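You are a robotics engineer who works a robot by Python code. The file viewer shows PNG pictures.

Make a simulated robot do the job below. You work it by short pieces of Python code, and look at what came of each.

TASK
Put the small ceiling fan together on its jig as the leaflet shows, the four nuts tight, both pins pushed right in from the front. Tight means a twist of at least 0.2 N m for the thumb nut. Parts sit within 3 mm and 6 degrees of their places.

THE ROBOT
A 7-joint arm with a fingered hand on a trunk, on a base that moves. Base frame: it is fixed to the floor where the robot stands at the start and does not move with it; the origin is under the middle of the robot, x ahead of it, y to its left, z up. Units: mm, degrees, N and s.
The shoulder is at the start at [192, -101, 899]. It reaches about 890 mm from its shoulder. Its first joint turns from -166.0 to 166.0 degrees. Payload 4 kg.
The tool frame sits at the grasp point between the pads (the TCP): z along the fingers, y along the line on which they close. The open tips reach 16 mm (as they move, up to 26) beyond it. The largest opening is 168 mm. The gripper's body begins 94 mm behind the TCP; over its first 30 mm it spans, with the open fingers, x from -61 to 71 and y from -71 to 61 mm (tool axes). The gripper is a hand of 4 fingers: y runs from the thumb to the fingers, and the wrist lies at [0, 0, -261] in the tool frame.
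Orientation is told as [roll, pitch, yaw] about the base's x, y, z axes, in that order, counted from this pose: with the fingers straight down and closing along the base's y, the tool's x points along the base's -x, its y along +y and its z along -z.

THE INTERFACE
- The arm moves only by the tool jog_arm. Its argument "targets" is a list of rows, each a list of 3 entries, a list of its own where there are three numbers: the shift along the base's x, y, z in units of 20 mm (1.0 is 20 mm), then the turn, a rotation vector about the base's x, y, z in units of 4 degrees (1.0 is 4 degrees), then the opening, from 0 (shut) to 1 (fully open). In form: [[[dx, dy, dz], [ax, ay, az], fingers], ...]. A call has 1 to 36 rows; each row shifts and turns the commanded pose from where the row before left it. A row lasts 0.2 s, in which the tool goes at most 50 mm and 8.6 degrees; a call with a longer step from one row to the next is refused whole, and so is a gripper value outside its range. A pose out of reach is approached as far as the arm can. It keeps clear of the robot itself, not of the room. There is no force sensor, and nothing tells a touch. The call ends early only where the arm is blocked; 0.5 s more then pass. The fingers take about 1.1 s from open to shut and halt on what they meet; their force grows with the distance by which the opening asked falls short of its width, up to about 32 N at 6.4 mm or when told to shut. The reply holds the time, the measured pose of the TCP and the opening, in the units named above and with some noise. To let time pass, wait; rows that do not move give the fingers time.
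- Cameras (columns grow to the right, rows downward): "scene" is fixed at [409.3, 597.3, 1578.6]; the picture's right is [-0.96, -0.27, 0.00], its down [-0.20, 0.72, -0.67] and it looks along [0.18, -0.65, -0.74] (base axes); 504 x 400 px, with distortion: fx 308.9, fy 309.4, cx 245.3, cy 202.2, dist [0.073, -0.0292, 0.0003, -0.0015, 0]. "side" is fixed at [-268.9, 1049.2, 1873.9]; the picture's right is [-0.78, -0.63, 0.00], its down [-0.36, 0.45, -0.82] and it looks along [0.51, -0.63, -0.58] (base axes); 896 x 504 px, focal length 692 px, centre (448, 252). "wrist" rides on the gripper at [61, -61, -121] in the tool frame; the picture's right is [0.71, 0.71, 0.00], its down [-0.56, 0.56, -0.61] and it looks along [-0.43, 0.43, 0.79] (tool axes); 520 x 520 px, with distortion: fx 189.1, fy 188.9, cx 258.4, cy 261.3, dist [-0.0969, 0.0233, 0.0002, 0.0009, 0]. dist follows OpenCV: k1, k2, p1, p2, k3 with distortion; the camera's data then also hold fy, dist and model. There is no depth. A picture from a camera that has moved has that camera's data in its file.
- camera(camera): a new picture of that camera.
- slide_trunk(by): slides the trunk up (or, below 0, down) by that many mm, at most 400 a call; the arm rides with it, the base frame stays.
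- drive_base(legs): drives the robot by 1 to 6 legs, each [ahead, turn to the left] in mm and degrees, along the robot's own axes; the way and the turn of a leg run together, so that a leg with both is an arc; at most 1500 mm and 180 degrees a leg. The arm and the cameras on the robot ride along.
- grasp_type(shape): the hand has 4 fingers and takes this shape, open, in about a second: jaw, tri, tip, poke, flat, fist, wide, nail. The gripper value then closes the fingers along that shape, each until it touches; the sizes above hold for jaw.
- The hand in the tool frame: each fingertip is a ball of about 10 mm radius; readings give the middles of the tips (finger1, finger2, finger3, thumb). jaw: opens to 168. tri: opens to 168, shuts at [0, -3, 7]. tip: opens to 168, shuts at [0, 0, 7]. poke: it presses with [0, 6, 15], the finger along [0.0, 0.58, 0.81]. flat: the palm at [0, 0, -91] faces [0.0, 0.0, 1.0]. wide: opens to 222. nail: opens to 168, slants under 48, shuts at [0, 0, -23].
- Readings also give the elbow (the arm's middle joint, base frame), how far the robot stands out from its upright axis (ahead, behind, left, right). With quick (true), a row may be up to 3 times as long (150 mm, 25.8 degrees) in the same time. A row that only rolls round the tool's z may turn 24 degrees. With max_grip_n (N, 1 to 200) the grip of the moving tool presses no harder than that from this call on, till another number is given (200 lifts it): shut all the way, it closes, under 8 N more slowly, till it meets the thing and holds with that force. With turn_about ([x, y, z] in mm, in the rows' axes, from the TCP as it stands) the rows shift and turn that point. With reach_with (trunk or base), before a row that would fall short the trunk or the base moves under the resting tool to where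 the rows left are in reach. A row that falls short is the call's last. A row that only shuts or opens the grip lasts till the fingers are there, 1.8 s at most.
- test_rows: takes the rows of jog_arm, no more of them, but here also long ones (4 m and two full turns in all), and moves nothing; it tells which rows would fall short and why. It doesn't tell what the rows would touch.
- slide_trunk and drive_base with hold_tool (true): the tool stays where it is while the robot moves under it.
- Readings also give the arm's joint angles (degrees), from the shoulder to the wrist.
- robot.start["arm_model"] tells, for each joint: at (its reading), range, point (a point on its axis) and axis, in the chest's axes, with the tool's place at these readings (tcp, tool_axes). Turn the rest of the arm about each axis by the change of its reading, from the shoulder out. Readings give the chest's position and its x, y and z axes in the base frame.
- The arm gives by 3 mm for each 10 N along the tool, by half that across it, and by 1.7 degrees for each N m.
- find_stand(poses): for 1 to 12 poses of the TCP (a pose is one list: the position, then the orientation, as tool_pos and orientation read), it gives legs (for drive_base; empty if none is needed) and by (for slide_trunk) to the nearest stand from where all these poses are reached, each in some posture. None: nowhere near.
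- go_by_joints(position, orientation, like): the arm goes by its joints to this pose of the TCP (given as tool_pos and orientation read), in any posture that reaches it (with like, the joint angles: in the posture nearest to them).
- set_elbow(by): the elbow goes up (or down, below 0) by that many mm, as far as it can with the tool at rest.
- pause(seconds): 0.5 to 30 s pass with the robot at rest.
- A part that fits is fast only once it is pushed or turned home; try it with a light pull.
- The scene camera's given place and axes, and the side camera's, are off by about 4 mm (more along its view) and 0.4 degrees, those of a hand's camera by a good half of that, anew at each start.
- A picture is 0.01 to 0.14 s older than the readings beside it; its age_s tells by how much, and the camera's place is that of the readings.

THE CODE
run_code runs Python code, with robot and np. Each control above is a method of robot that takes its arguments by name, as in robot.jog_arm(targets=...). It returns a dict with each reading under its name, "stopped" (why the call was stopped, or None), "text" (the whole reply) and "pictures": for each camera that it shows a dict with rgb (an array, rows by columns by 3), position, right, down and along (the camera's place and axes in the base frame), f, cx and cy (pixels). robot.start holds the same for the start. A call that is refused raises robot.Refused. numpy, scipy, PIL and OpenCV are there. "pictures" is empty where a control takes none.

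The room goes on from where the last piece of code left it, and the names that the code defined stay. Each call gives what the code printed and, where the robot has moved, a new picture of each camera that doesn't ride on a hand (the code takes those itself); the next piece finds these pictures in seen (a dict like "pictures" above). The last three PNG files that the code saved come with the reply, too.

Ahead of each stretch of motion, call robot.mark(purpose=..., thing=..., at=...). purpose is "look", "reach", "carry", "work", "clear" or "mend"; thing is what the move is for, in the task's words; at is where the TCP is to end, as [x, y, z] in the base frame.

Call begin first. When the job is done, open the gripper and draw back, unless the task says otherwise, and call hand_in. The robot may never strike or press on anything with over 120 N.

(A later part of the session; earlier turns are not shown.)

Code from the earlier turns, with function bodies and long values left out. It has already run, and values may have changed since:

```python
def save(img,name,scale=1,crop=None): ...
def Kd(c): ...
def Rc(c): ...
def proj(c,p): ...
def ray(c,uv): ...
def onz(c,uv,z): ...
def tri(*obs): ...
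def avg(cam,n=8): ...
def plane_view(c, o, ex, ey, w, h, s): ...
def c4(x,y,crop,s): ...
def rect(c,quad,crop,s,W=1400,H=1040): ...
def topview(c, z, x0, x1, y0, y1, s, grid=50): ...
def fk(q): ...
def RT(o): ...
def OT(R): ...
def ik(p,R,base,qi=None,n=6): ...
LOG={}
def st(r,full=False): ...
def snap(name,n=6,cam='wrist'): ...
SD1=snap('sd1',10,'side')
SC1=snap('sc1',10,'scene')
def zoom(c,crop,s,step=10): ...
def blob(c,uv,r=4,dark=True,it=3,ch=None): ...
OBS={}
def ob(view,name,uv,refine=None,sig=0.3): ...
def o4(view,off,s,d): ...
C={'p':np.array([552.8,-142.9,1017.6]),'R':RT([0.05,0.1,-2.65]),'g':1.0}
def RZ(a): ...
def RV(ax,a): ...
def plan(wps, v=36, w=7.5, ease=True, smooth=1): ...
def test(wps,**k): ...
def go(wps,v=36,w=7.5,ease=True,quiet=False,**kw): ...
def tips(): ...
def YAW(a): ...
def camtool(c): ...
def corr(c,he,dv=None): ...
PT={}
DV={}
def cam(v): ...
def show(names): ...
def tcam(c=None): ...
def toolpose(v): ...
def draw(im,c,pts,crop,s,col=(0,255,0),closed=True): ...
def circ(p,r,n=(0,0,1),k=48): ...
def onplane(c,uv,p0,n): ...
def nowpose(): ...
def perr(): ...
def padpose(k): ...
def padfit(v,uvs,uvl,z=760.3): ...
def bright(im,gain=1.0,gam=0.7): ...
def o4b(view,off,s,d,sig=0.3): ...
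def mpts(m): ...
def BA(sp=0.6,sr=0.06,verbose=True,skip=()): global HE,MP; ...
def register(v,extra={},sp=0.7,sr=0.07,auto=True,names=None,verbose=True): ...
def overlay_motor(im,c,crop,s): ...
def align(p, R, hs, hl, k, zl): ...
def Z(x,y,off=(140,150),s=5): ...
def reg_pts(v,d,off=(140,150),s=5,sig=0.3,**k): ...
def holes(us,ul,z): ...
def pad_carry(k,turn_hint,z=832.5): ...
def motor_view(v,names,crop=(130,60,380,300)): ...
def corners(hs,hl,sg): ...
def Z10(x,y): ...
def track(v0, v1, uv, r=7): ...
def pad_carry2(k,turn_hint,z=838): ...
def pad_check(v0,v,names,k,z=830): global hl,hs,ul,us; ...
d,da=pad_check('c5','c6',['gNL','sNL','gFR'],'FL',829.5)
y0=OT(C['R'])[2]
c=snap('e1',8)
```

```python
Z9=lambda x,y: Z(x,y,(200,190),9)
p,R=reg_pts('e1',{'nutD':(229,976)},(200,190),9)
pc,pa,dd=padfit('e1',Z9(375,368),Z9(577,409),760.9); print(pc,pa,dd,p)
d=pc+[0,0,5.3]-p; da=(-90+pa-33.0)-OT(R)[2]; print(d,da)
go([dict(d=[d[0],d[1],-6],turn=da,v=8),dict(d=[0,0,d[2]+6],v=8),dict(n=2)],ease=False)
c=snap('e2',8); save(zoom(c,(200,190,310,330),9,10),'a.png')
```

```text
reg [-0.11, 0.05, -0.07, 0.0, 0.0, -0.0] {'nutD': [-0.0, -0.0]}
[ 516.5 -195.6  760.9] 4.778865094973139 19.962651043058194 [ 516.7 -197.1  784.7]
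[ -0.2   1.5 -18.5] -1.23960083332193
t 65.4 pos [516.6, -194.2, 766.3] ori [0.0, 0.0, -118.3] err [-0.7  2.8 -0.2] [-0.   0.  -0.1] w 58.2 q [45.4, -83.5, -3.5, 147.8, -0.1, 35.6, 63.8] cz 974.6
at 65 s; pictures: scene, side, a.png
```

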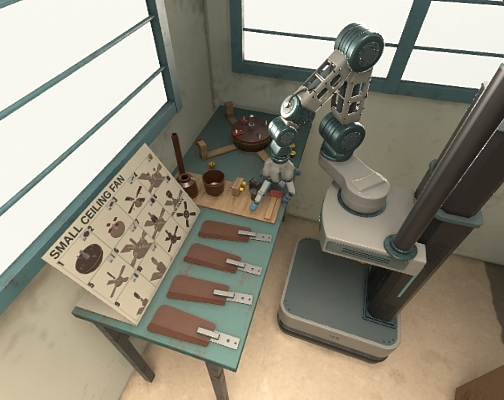

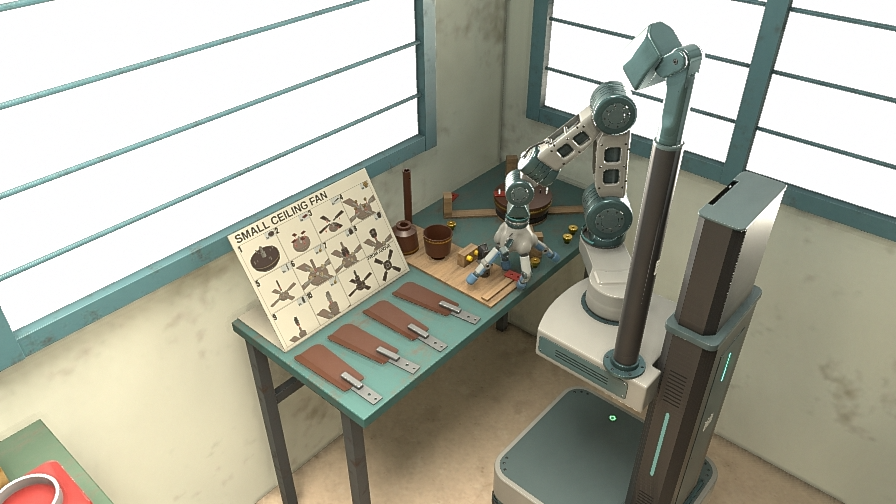

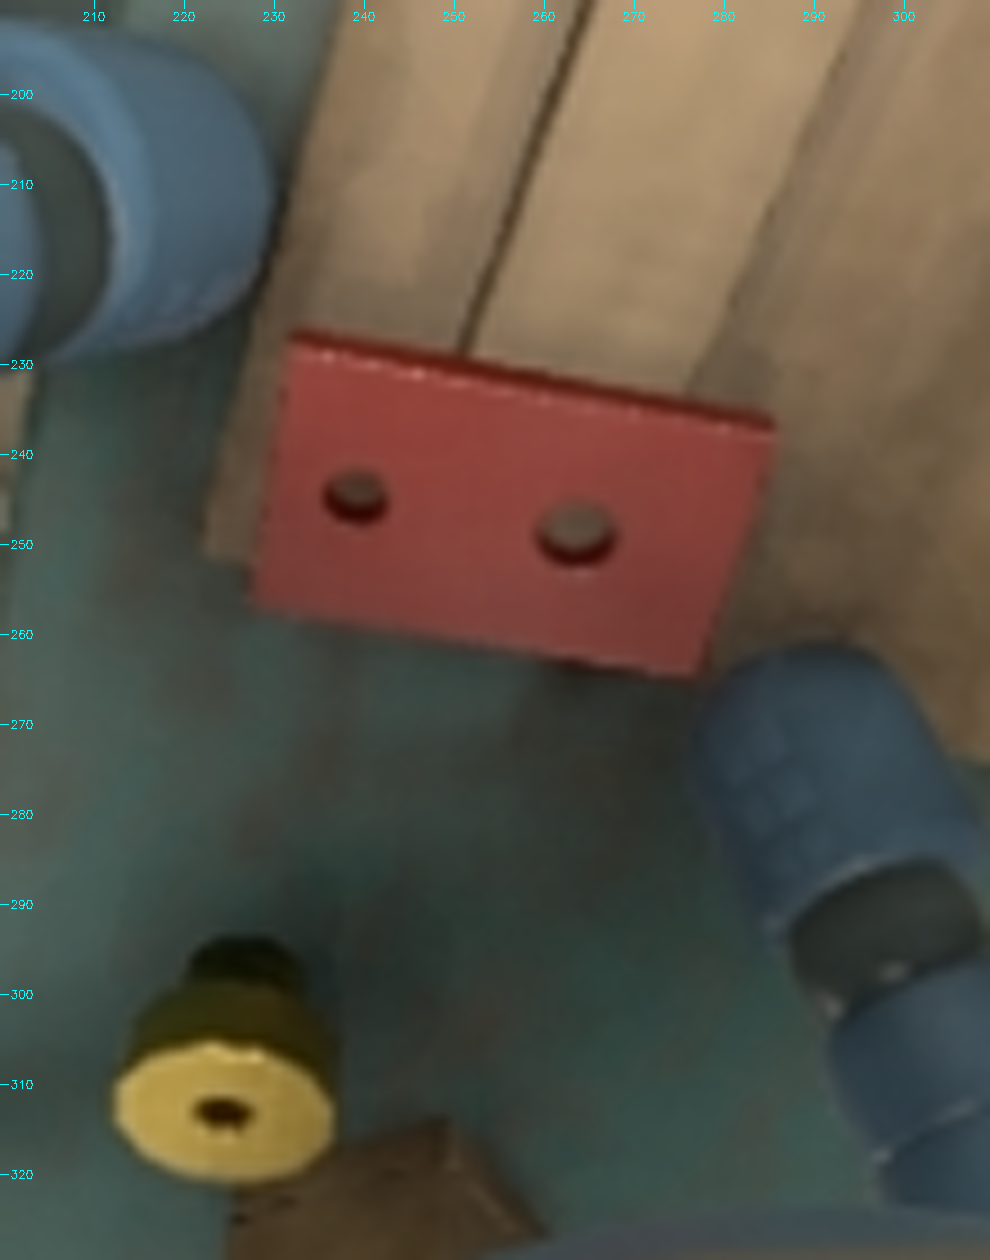

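```python
PT['q1s']=pc+RZ(pa)@[-13,0,0]; PT['q1l']=pc+RZ(pa)@[7,0,0]
p,R=reg_pts('e2',{'nutD':(223,1113),'q1s':(356,497),'q1l':(577,534)},(200,190),9)
zt=p[2]-760.9; us,ul=Z9(356,497),Z9(577,534); hs,hl=holes(us,ul,zt); cc=corners(hs,hl,1); print(zt,cc)
off=(cc[0][0]+cc[1][0])/2
if abs(off)>0.5:
    go([dict(d=R@[off,0,0],n=1),dict(n=1)],ease=False)
go([dict(g=0)],ease=False,max_grip_n=2); tips()
c=snap('e3',6); save(zoom(c,(200,190,310,300),10,10),'a.png')
a_,b_=track('e2','e3',us),track('e2','e3',ul); us,ul=a_[0],b_[0]; hs,hl=holes(us,ul,zt); print(corners(hs,hl,1))
```

```text
reg [-0.13, -0.08, -0.68, 0.02, 0.0, 0.0] {'nutD': [0.1, -0.3], 'q1s': [-0.0, -0.0], 'q1l': [-0.1, 0.1]}
5.612045076681852 (array([ -0.8, -24.6,   5.6]), array([-1. , 25.9,  5.6]))
t 66.0 pos [515.4, -195.0, 767.3] ori [0.0, 0.0, -118.3] err [-1.5  2.8  0.8] [-0.   0.  -0.1] w 58.2 q [45.9, -83.9, -3.7, 147.8, -0.1, 35.8, 63.6] cz 974.6
t 67.2 pos [515.5, -195.0, 767.2] ori [0.0, 0.0, -118.3] err [-1.4  2.8  0.7] [-0.   0.  -0.1] w 45.8 q [45.9, -83.9, -3.7, 147.8, -0.1, 35.8, 63.6] cz 974.6
tips [[120.9, 0.8, -10.4], [0.2, 34.0, 7.5], [-119.0, 0.3, -8.3], [-0.1, -33.0, 7.6]]
(array([  2.4, -25.3,   5.6]), array([ 2. , 25.1,  5.6]))
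at 67 s; pictures: scene, side, a.png
```

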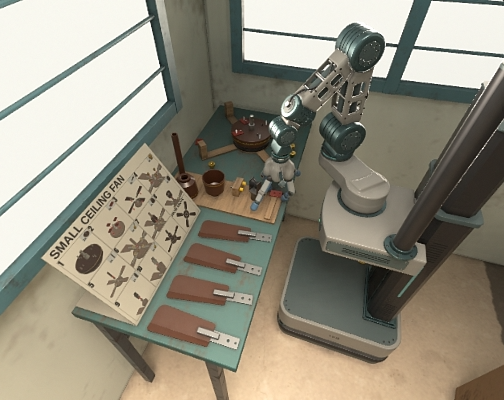

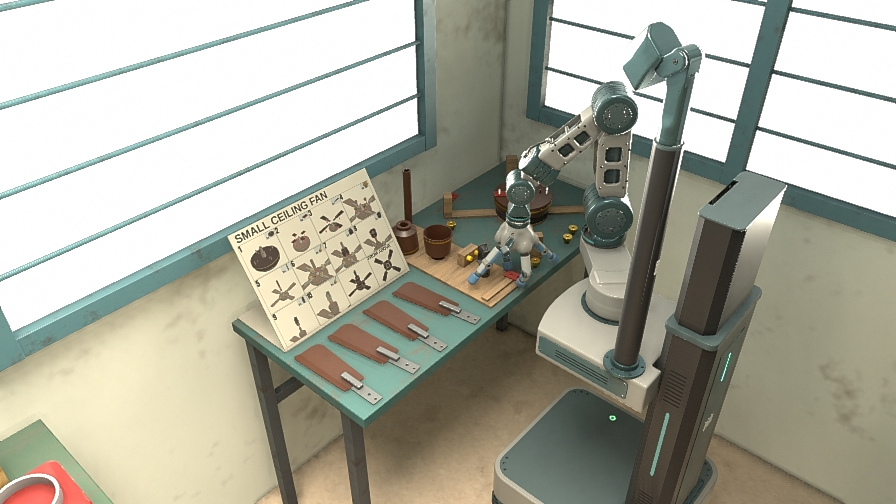

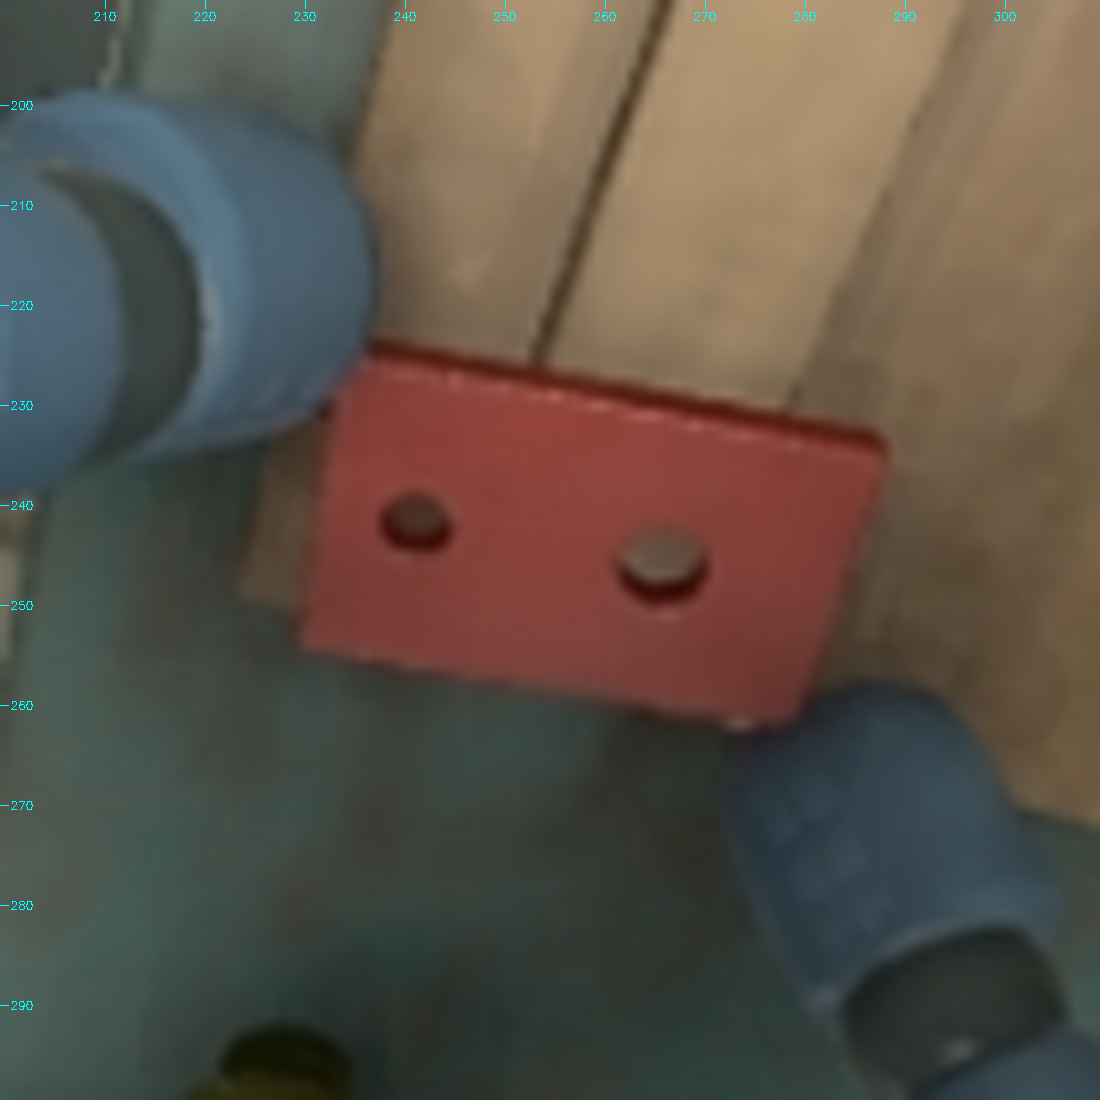

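```python
go([dict(g=57,n=1),dict(d=R@[1.0,0,0]+[0,0,-0.6],n=1),dict(n=2)],ease=False); tips()
c=snap('e4',6); save(zoom(c,(200,190,310,330),9,10),'a.png')
a_,b_=track('e3','e4',us),track('e3','e4',ul); us,ul=a_[0],b_[0]
uvn=blob(c,proj(LOG['e4'],PT['nutD'])[0]+(proj(cam('e2'),PT['nutD'])[0]-proj(LOG['e2'],PT['nutD'])[0]),4.5)
p,R=register('e4',extra={'nutD':(PT['nutD'],uvn,.3)},auto=False)
zt=p[2]-760.9; hs,hl=holes(us,ul,zt); print(zt,corners(hs,hl,1),corners(*holes(us,ul,5.6),1))
```

```text
t 69.1 pos [516.1, -195.4, 766.1] ori [0.0, 0.0, -118.3] err [-1.3  1.5  0.2] [-0.   0.  -0.1] w 58.4 q [45.8, -83.7, -3.4, 147.7, -0.1, 35.5, 63.5] cz 974.6
tips [[123.3, -0.2, -12.9], [0.1, 37.3, 6.1], [-124.7, 0.2, -13.0], [0.2, -38.0, 5.9]]
reg [-0.07, 0.22, -0.32, 0.01, 0.0, -0.0] {'nutD': [-0.0, -0.1]}
5.975355178980749 (array([  0.9, -25.4,   6. ]), array([ 0.7, 25.1,  6. ])) (array([  1. , -25.6,   5.6]), array([ 0.9, 24.9,  5.6]))
at 69 s; pictures: scene, side, a.png
```

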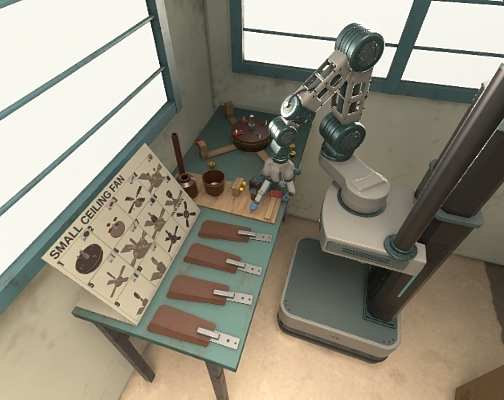

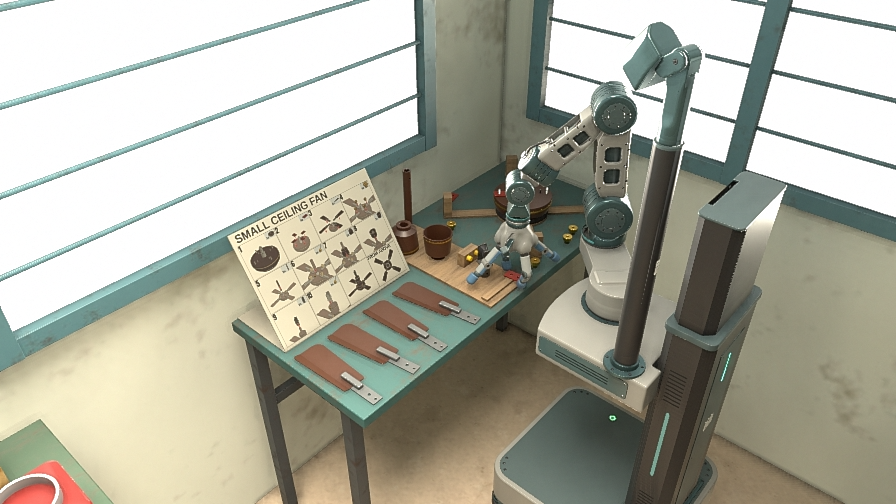

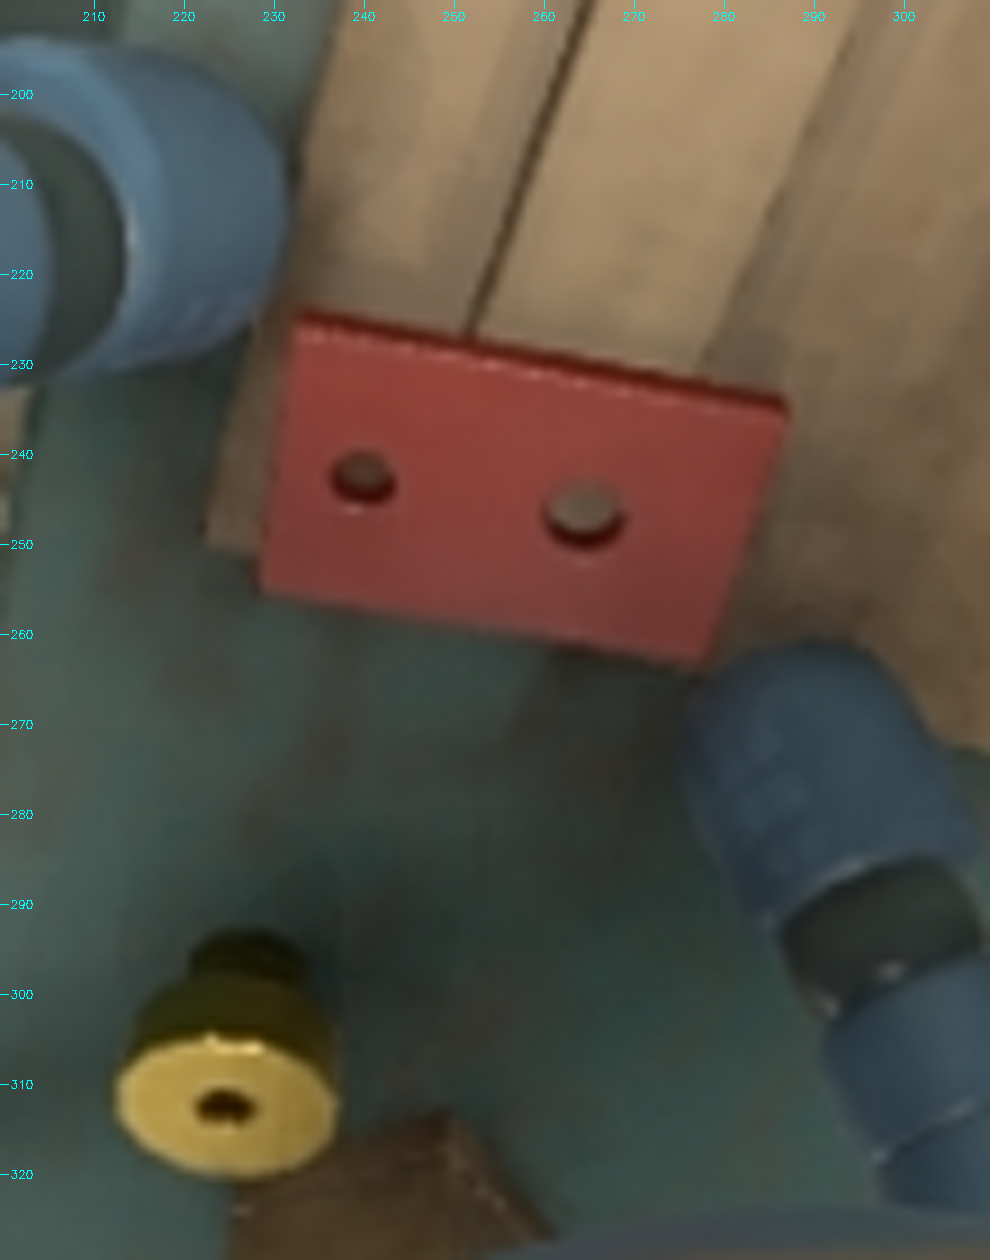

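```python
go([dict(d=R@[0.7,0,0],n=1),dict(n=1)],ease=False)
go([dict(g=0)],ease=False,max_grip_n=2); tips()
c=snap('e5',6); save(zoom(c,(200,190,310,330),9,10),'a.png')
a_,b_=track('e4','e5',us),track('e4','e5',ul); us,ul=a_[0],b_[0]; hs,hl=holes(us,ul,zt); print(corners(hs,hl,1))
```

```text
t 69.5 pos [517.3, -194.1, 765.9] ori [0.0, 0.0, -118.3] err [-0.4  2.2 -0. ] [-0.   0.  -0.1] w 58.8 q [45.7, -83.6, -3.2, 147.6, -0.1, 35.5, 63.6] cz 974.6
t 70.7 pos [517.4, -194.1, 765.9] ori [0.0, 0.0, -118.3] err [-0.3  2.2 -0. ] [-0.   0.  -0.1] w 49.0 q [45.7, -83.6, -3.2, 147.6, -0.1, 35.5, 63.6] cz 974.6
tips [[120.4, 0.0, -9.8], [0.6, 34.0, 7.4], [-121.0, 0.5, -10.2], [-0.6, -33.6, 7.1]]
(array([ -0.7, -25. ,   6. ]), array([-0.8, 25.5,  6. ]))
at 71 s; pictures: scene, side, a.png
```

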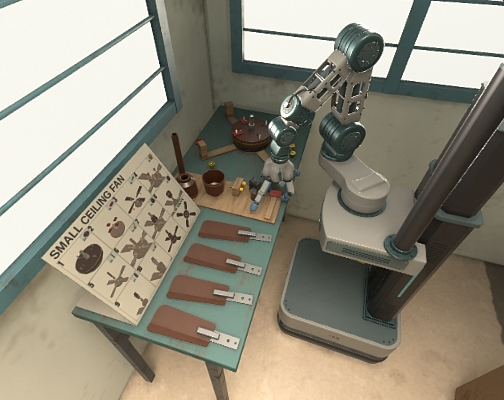

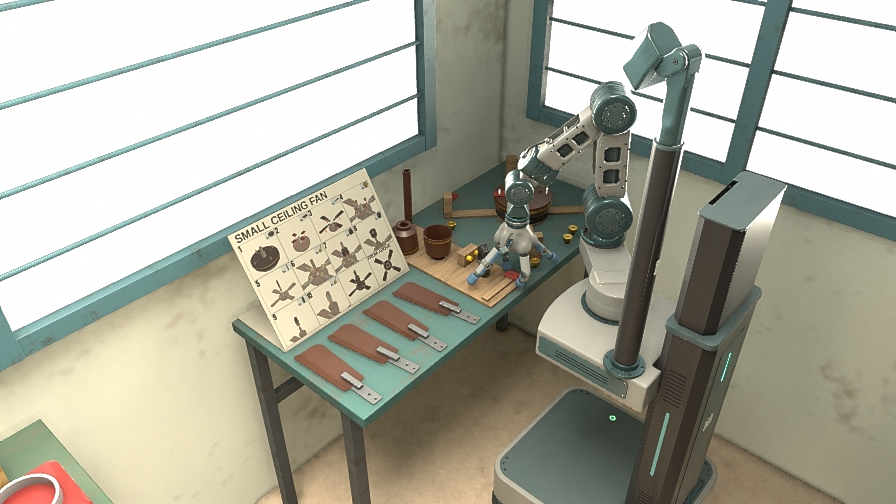

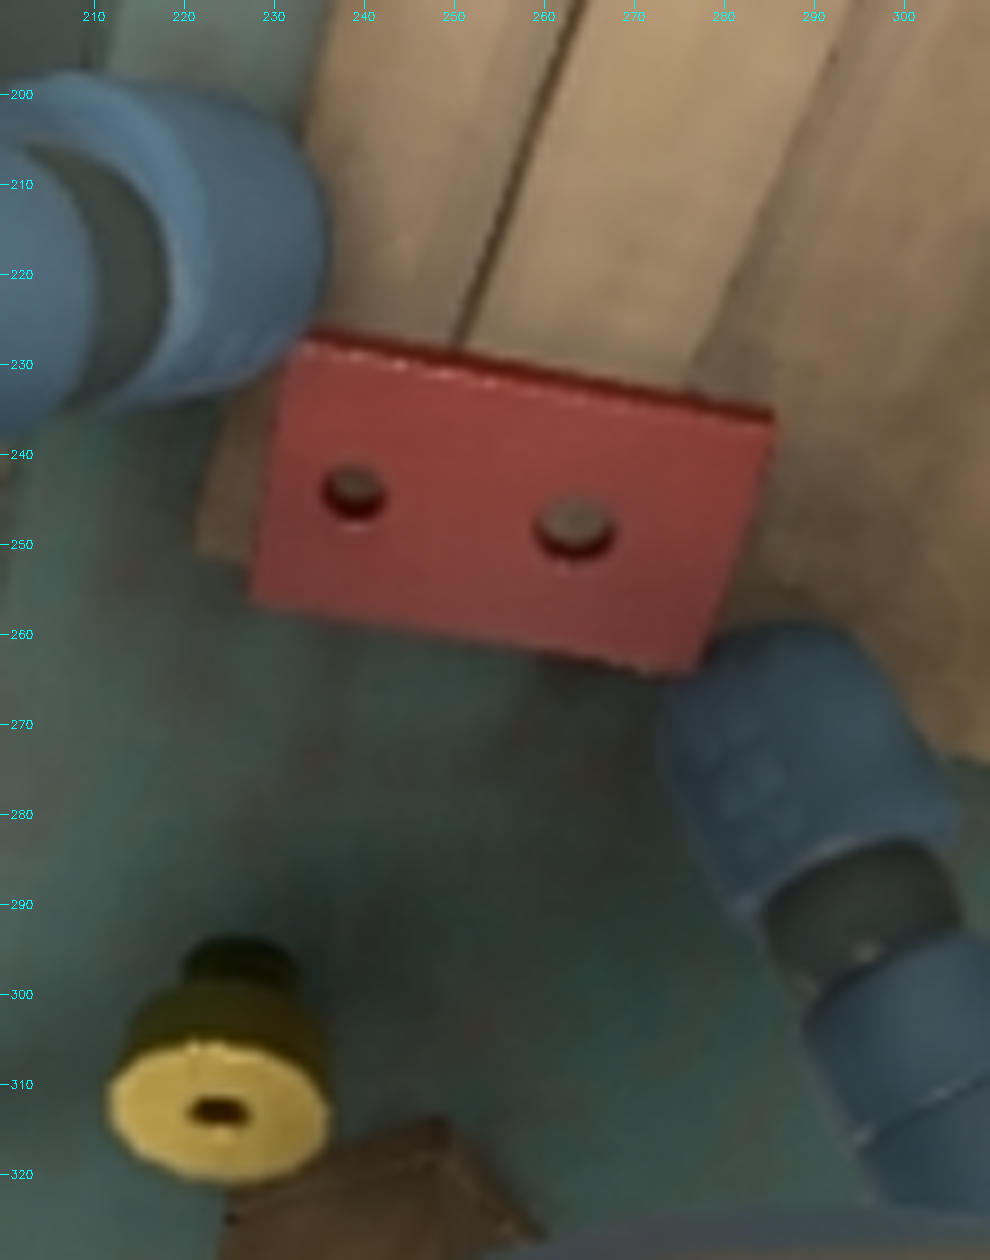

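```python
zt=5.7
robot.mark(purpose='carry',thing='red pad',at=[646,-445,824])
go([dict(d=[0,0,15],v=12),dict(d=[0,0,85],v=30)])
c=snap('e6',4); a_,b_=track('e5','e6',us),track('e5','e6',ul); us,ul=a_[0],b_[0]; hs,hl=holes(us,ul,zt); cc=corners(hs,hl,1); print(cc,a_[1],b_[1])
if abs(cc[0][0]+cc[1][0])/2<1.3 and a_[1]<.3:
    OFFM=np.array([-1,1.2,0.3])
    pad_carry2('NL',128)
    d,da=pad_check('e6','e7',['gNR','sNR'],'NL')
```

```text
t 72.4 pos [518.1, -194.7, 866.5] ori [0.0, 0.1, -118.2] err [0.4 1.6 0.6] [ 0.1 -0.   0. ] w 49.6 q [46.5, -84.5, -18.1, 137.3, -0.2, 60.7, 63.7] cz 974.6
(array([ -0.6, -25.2,   5.7]), array([-0.4, 25.3,  5.7])) 0.035909954 0.05724946
t 77.2 pos [646.5, -445.5, 842.5] ori [0.0, 0.2, 9.1] err [-0.5  1.5 -0.9] [-0.   0.2 -0.2] w 49.6 q [67.4, -55.8, 16.0, 104.3, 0.1, 59.8, -113.6] cz 974.6
tips [[120.0, 0.6, -9.1], [0.6, 34.0, 7.4], [-121.0, 0.2, -8.7], [0.3, -32.9, 6.7]]
reg [0.49, -0.08, -0.07, -0.0, -0.0, 0.01] {'gNR': [0.3, -0.3], 'sNR': [-0.4, 0.3]}
shift [0.2 0.5] [0.2 0.3] 0.047536045 0.022937486
corners (array([ -0.9, -24.8,   5.7]), array([-0.4, 25.7,  5.7])) (array([-24. ,  -9. ,   5.7]), array([22.7,  9.9,  5.7]))
p [ 646.4 -446.2  842.7] offset [-0.6  0.8 -0.7] corr [-0.5 -0.  -7. ] -0.32006151120927484
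at 77 s; pictures: scene, side, a.png, b.png
```

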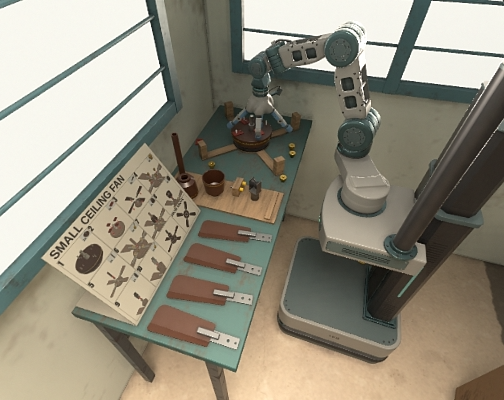

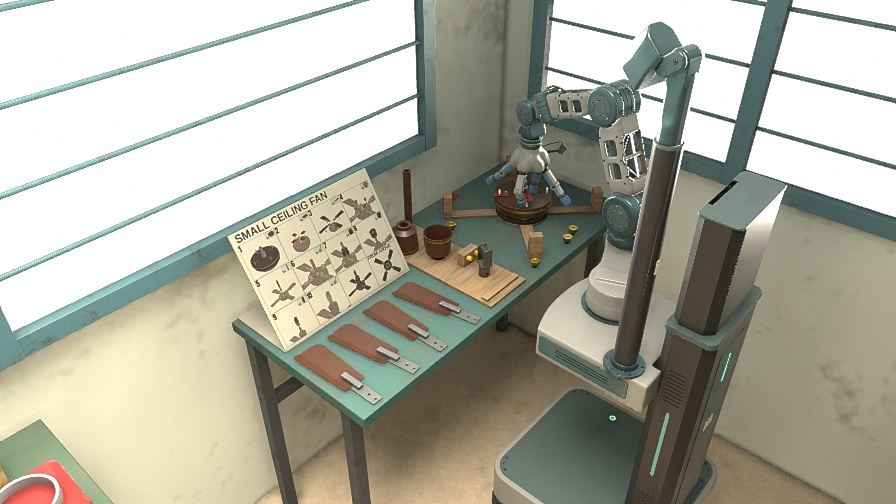

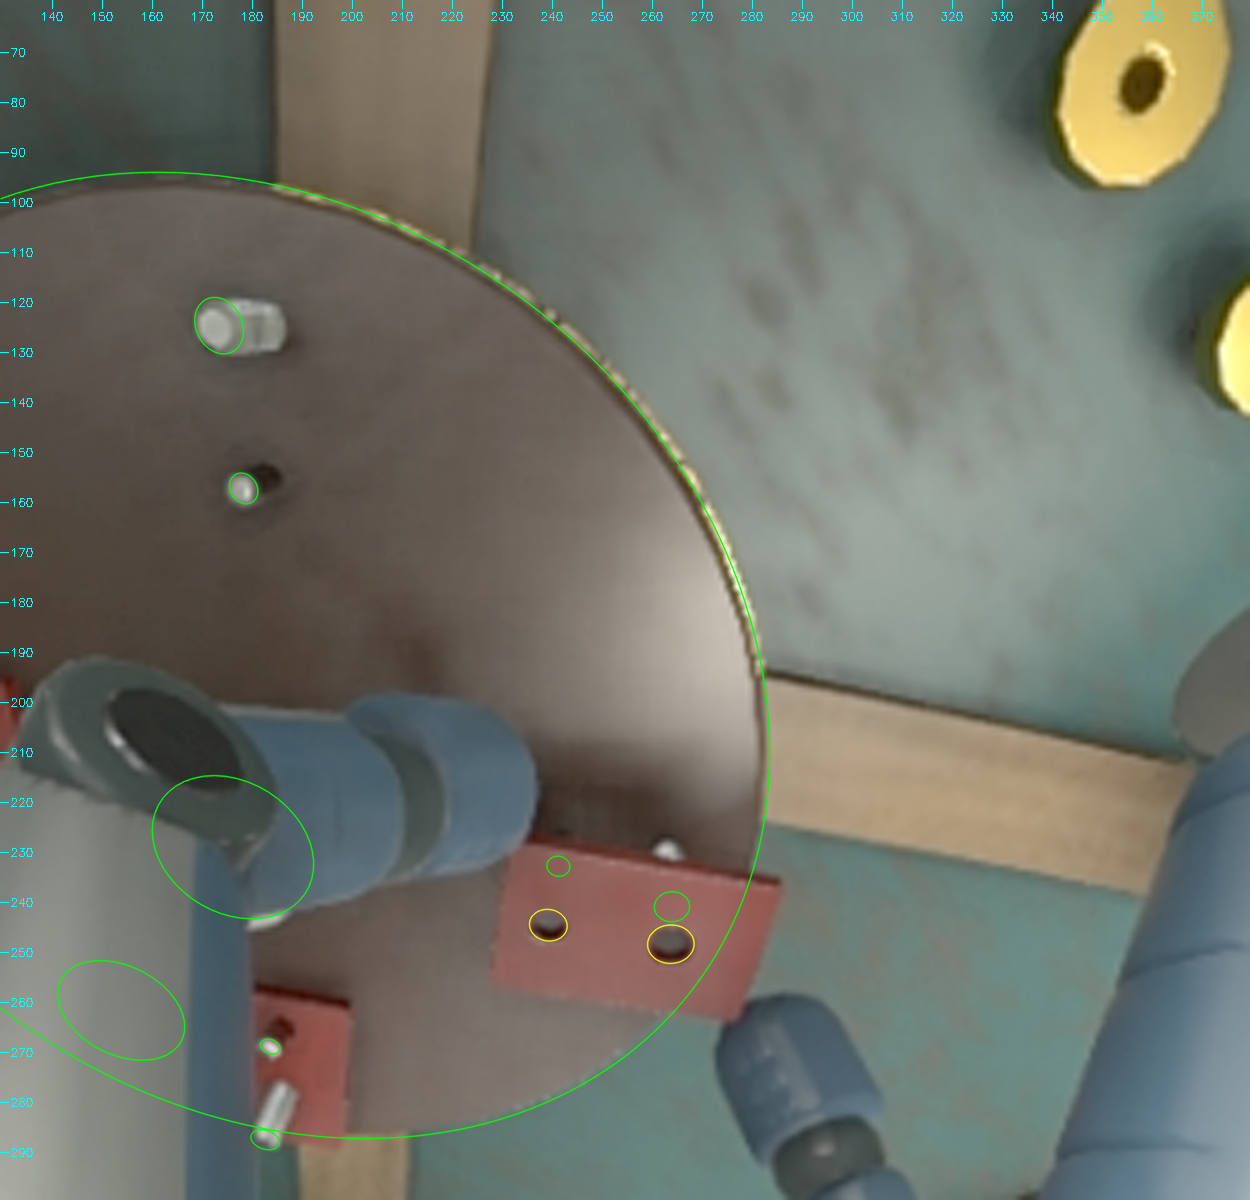

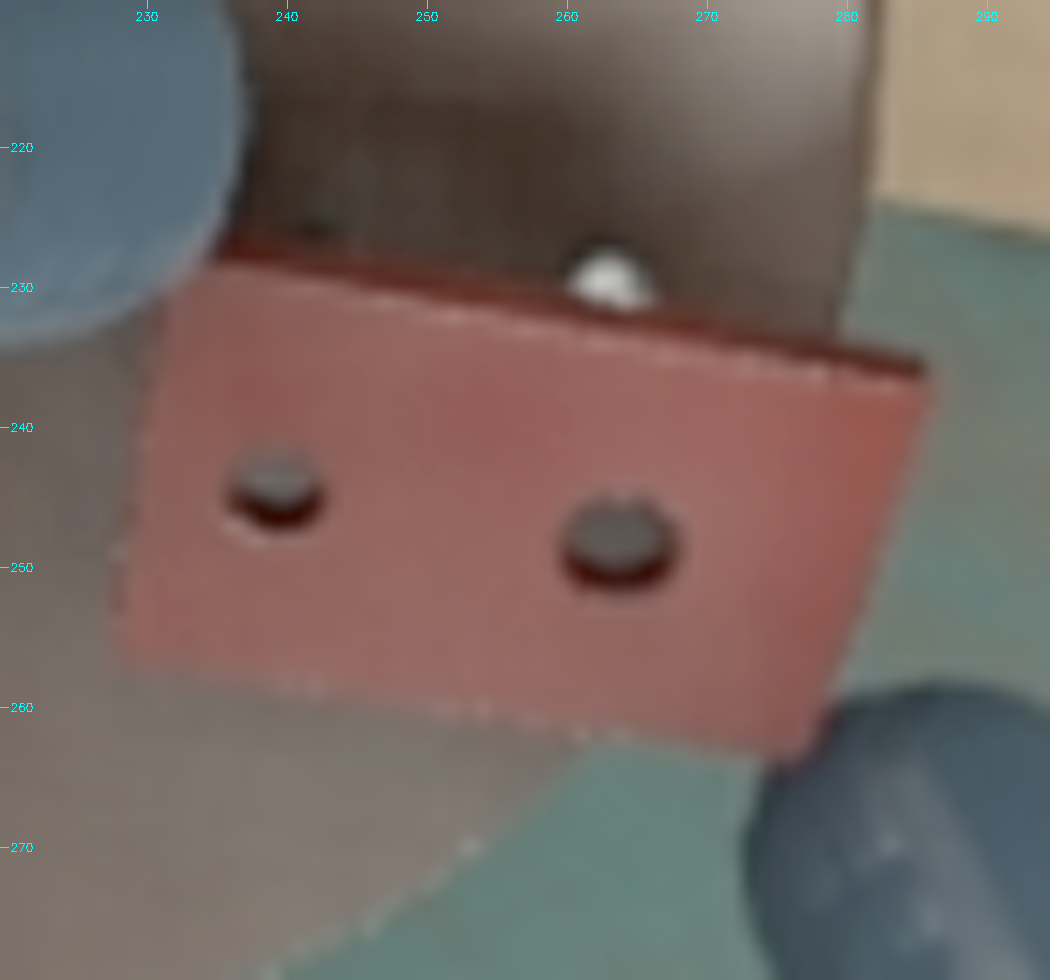

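```python
go([dict(d=d+[0,0,1],turn=da,v=5),dict(d=[0,0,-11.8],v=3)],ease=False); tips()
c=snap('e8',6); save(bright(zoom(c,(220,210,295,280),14,10)),'b.png')
```

```text
t 78.9 pos [646.2, -444.6, 825.0] ori [0.0, 0.2, 9.1] err [-0.2  2.4 -0.6] [-0.   0.2  0.1] w 49.6 q [67.5, -56.0, 17.6, 105.7, 0.1, 56.8, -113.5] cz 974.6
tips [[120.0, 0.6, -9.1], [0.6, 34.0, 7.4], [-121.0, 0.2, -8.7], [0.3, -32.9, 6.7]]
at 79 s; pictures: scene, side, b.png
```

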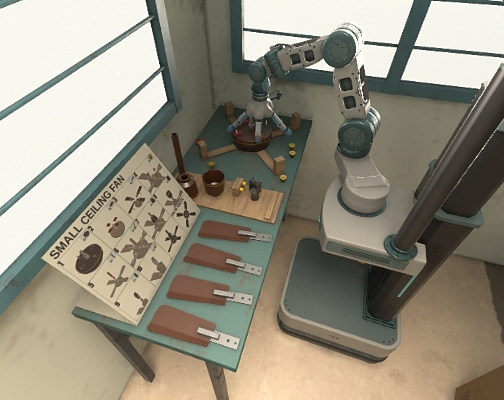

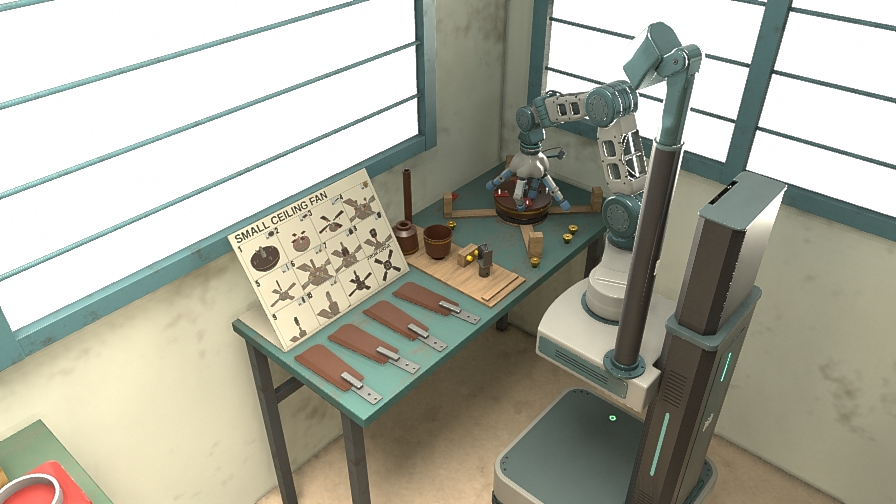

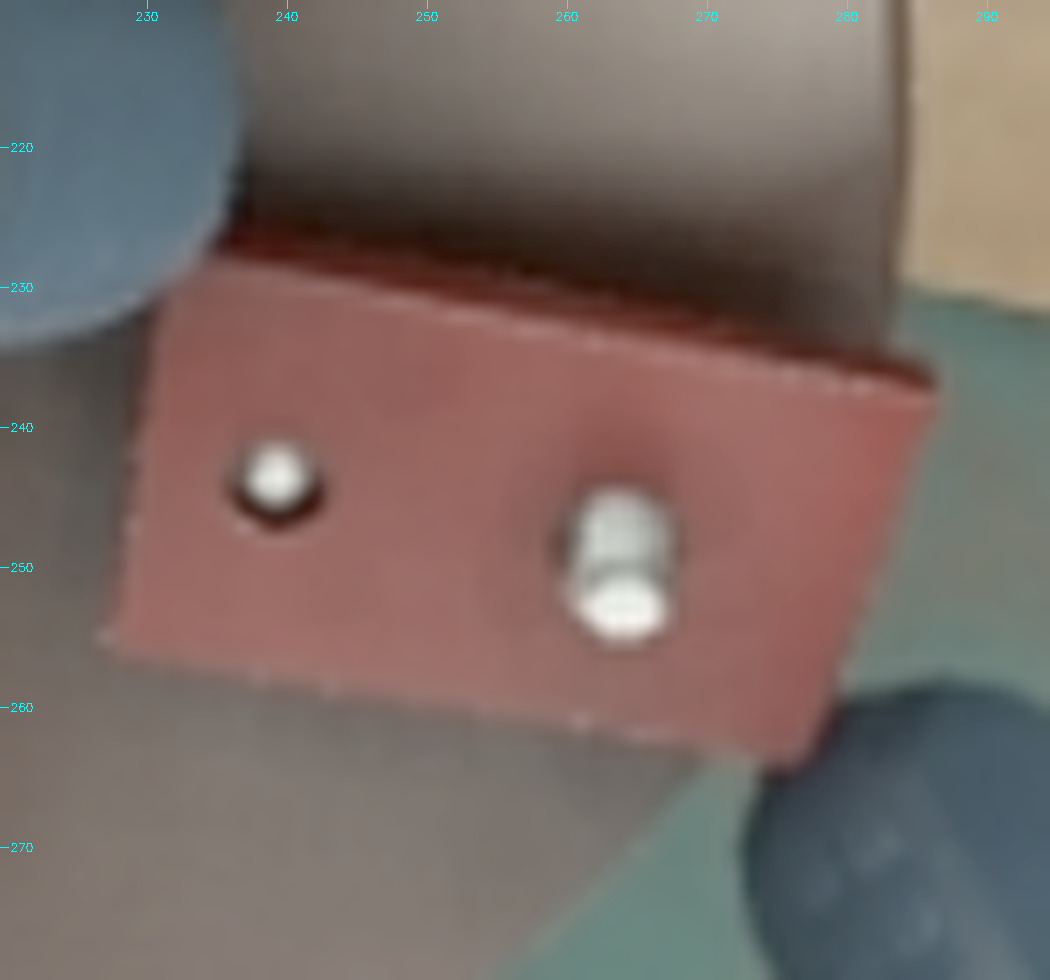

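```python
robot.mark(purpose='clear',thing='red pad',at=[646,-445,900])
go([dict(g=60,n=1),dict(n=1)],ease=False)
c=snap('e9',6); save(bright(zoom(c,(220,200,295,280),10,10)),'b.png')
DV['b5']=DV['b4']
o4b('c5',(130,60),5,{'xs':(1025,1091),'xl':(975,1125)},0.4)
o4b('c6',(130,60),5,{'xs':(1029,1113),'xl':(977,1146)},0.4)
o4b('b5',(120,180),4,{'xs':(397,474),'xl':(349,464)},0.4)
for n in ('xs','xl'): print(n,*tri(*[(cam(v),uv) for v,(uv,s) in OBS[n].items()]),[onz(cam(v),uv,744.5) for v,(uv,s) in OBS[n].items()])
print('edge',onz(cam('b5'),Z(410,508,(120,180),4),741.5),onz(cam('b5'),Z(570,575,(120,180),4),741.5),onz(cam('b5'),Z(10,343,(120,180),4),741.5))
save(bright(zoom(LOG['m1'],(150,230,520,400),3,20),1.2,.6),'a.png')
save(np.vstack([bright(zoom(SD1,(0,280,400,504),3,20)),bright(zoom(SC1,(0,200,400,400),3,20))]),'c.png')
```

```text
t 80.3 pos [646.3, -444.7, 824.8] ori [0.0, 0.2, 9.1] err [-0.1  2.3 -0.8] [-0.   0.2  0.1] w 59.9 q [67.5, -56.0, 17.6, 105.8, 0.1, 56.7, -113.5] cz 974.6
xs [ 912.  -416.1  744.3] [0.4, 0.8, 0.4] [array([ 911.3, -415.8,  744.5]), array([ 913. , -416.3,  744.5]), array([ 911.1, -416.3,  744.5])]
xl [ 918.6 -435.8  743.1] [0.4, 0.6, 0.3] [array([ 916.7, -435.3,  744.5]), array([ 917.7, -435.9,  744.5]), array([ 916.4, -436.3,  744.5])]
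edge [ 933.  -400.5  741.5] [ 938.7 -310.5  741.5] [ 928.8 -576.   741.5]
at 80 s; pictures: scene, side, b.png, a.png, c.png
```

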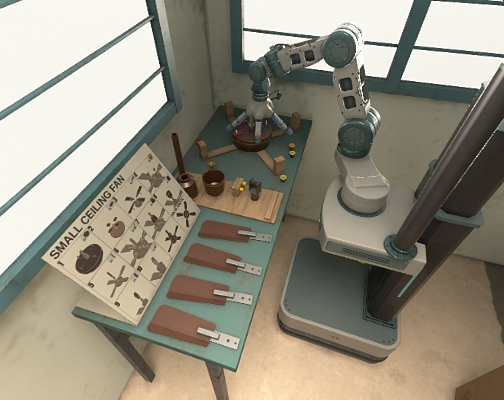

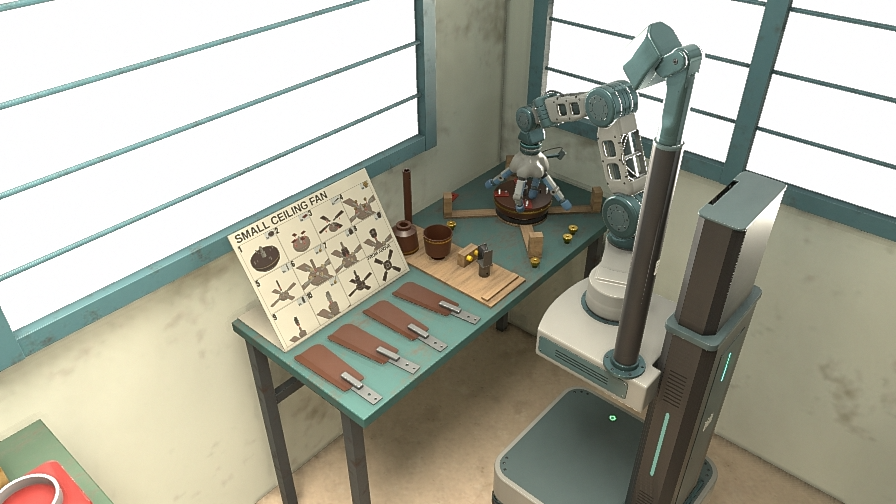

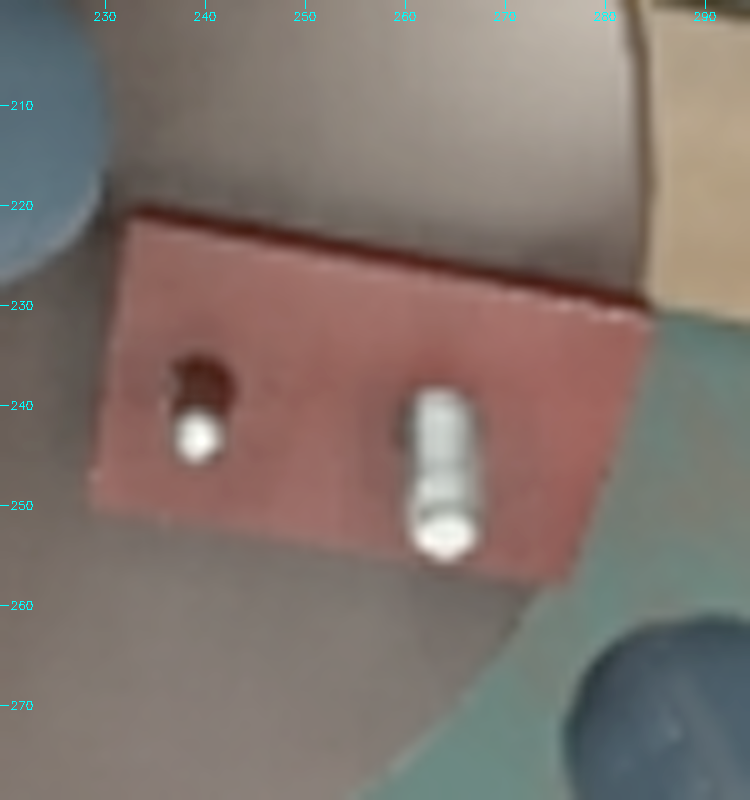

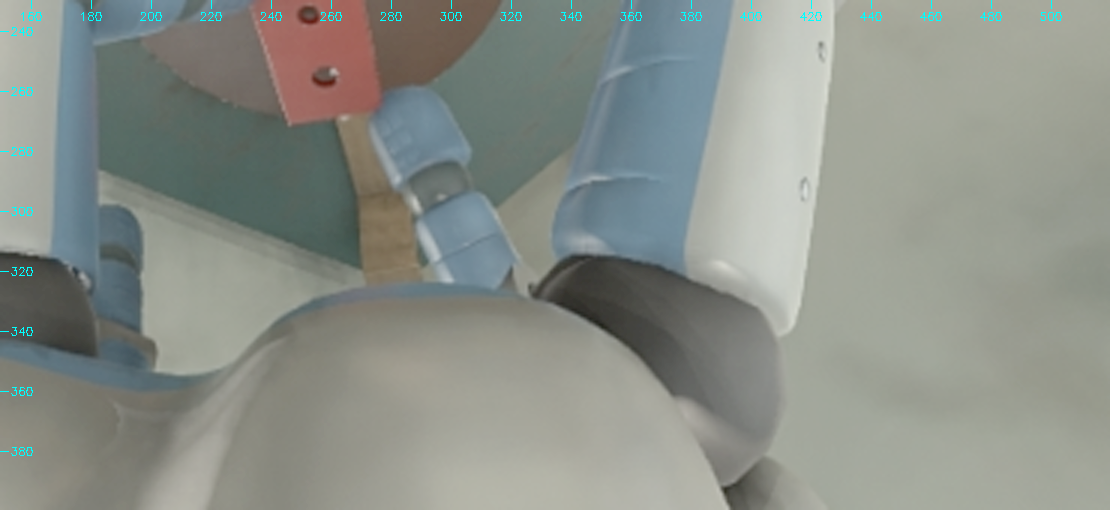

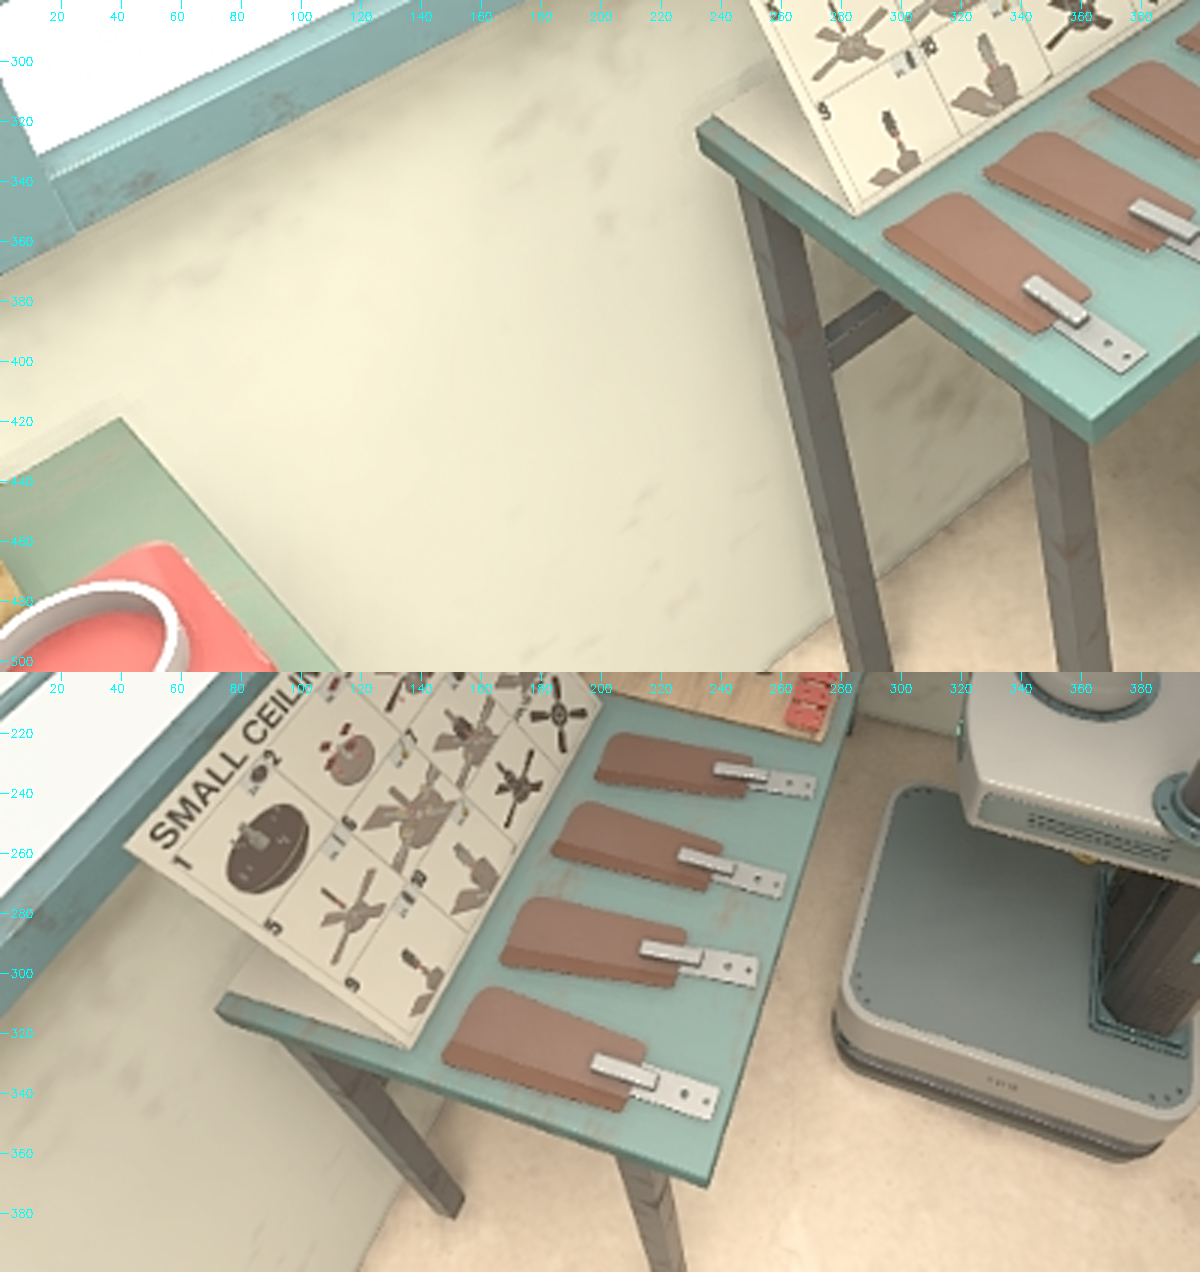

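```python
print(onz(SD1,(277,485),0),onz(SD1,(343,433),0),onz(SD1,(292,473),0),onz(SC1,(120,397),0),onz(SC1,(133,366),0),onz(SC1,(148,344),0))
print('side wall',onz(SC1,(288,215),0),onz(SC1,(318,221),0))
save(np.hstack([zoom(SD1,(380,0,560,200),4,20),zoom(SC1,(120,0,280,200),4,20)]),'a.png')
```

```text
[1017.8  325.7    0. ] [1006.8   47.3   -0. ] [1016.   265.6    0. ] [1007.5  452.9    0. ] [1015.3  332.3    0. ] [994.8 229.9   0. ]
side wall [ 485.5 -742.5    0. ] [ 289.  -744.5    0. ]
at 80 s; pictures: a.png
```

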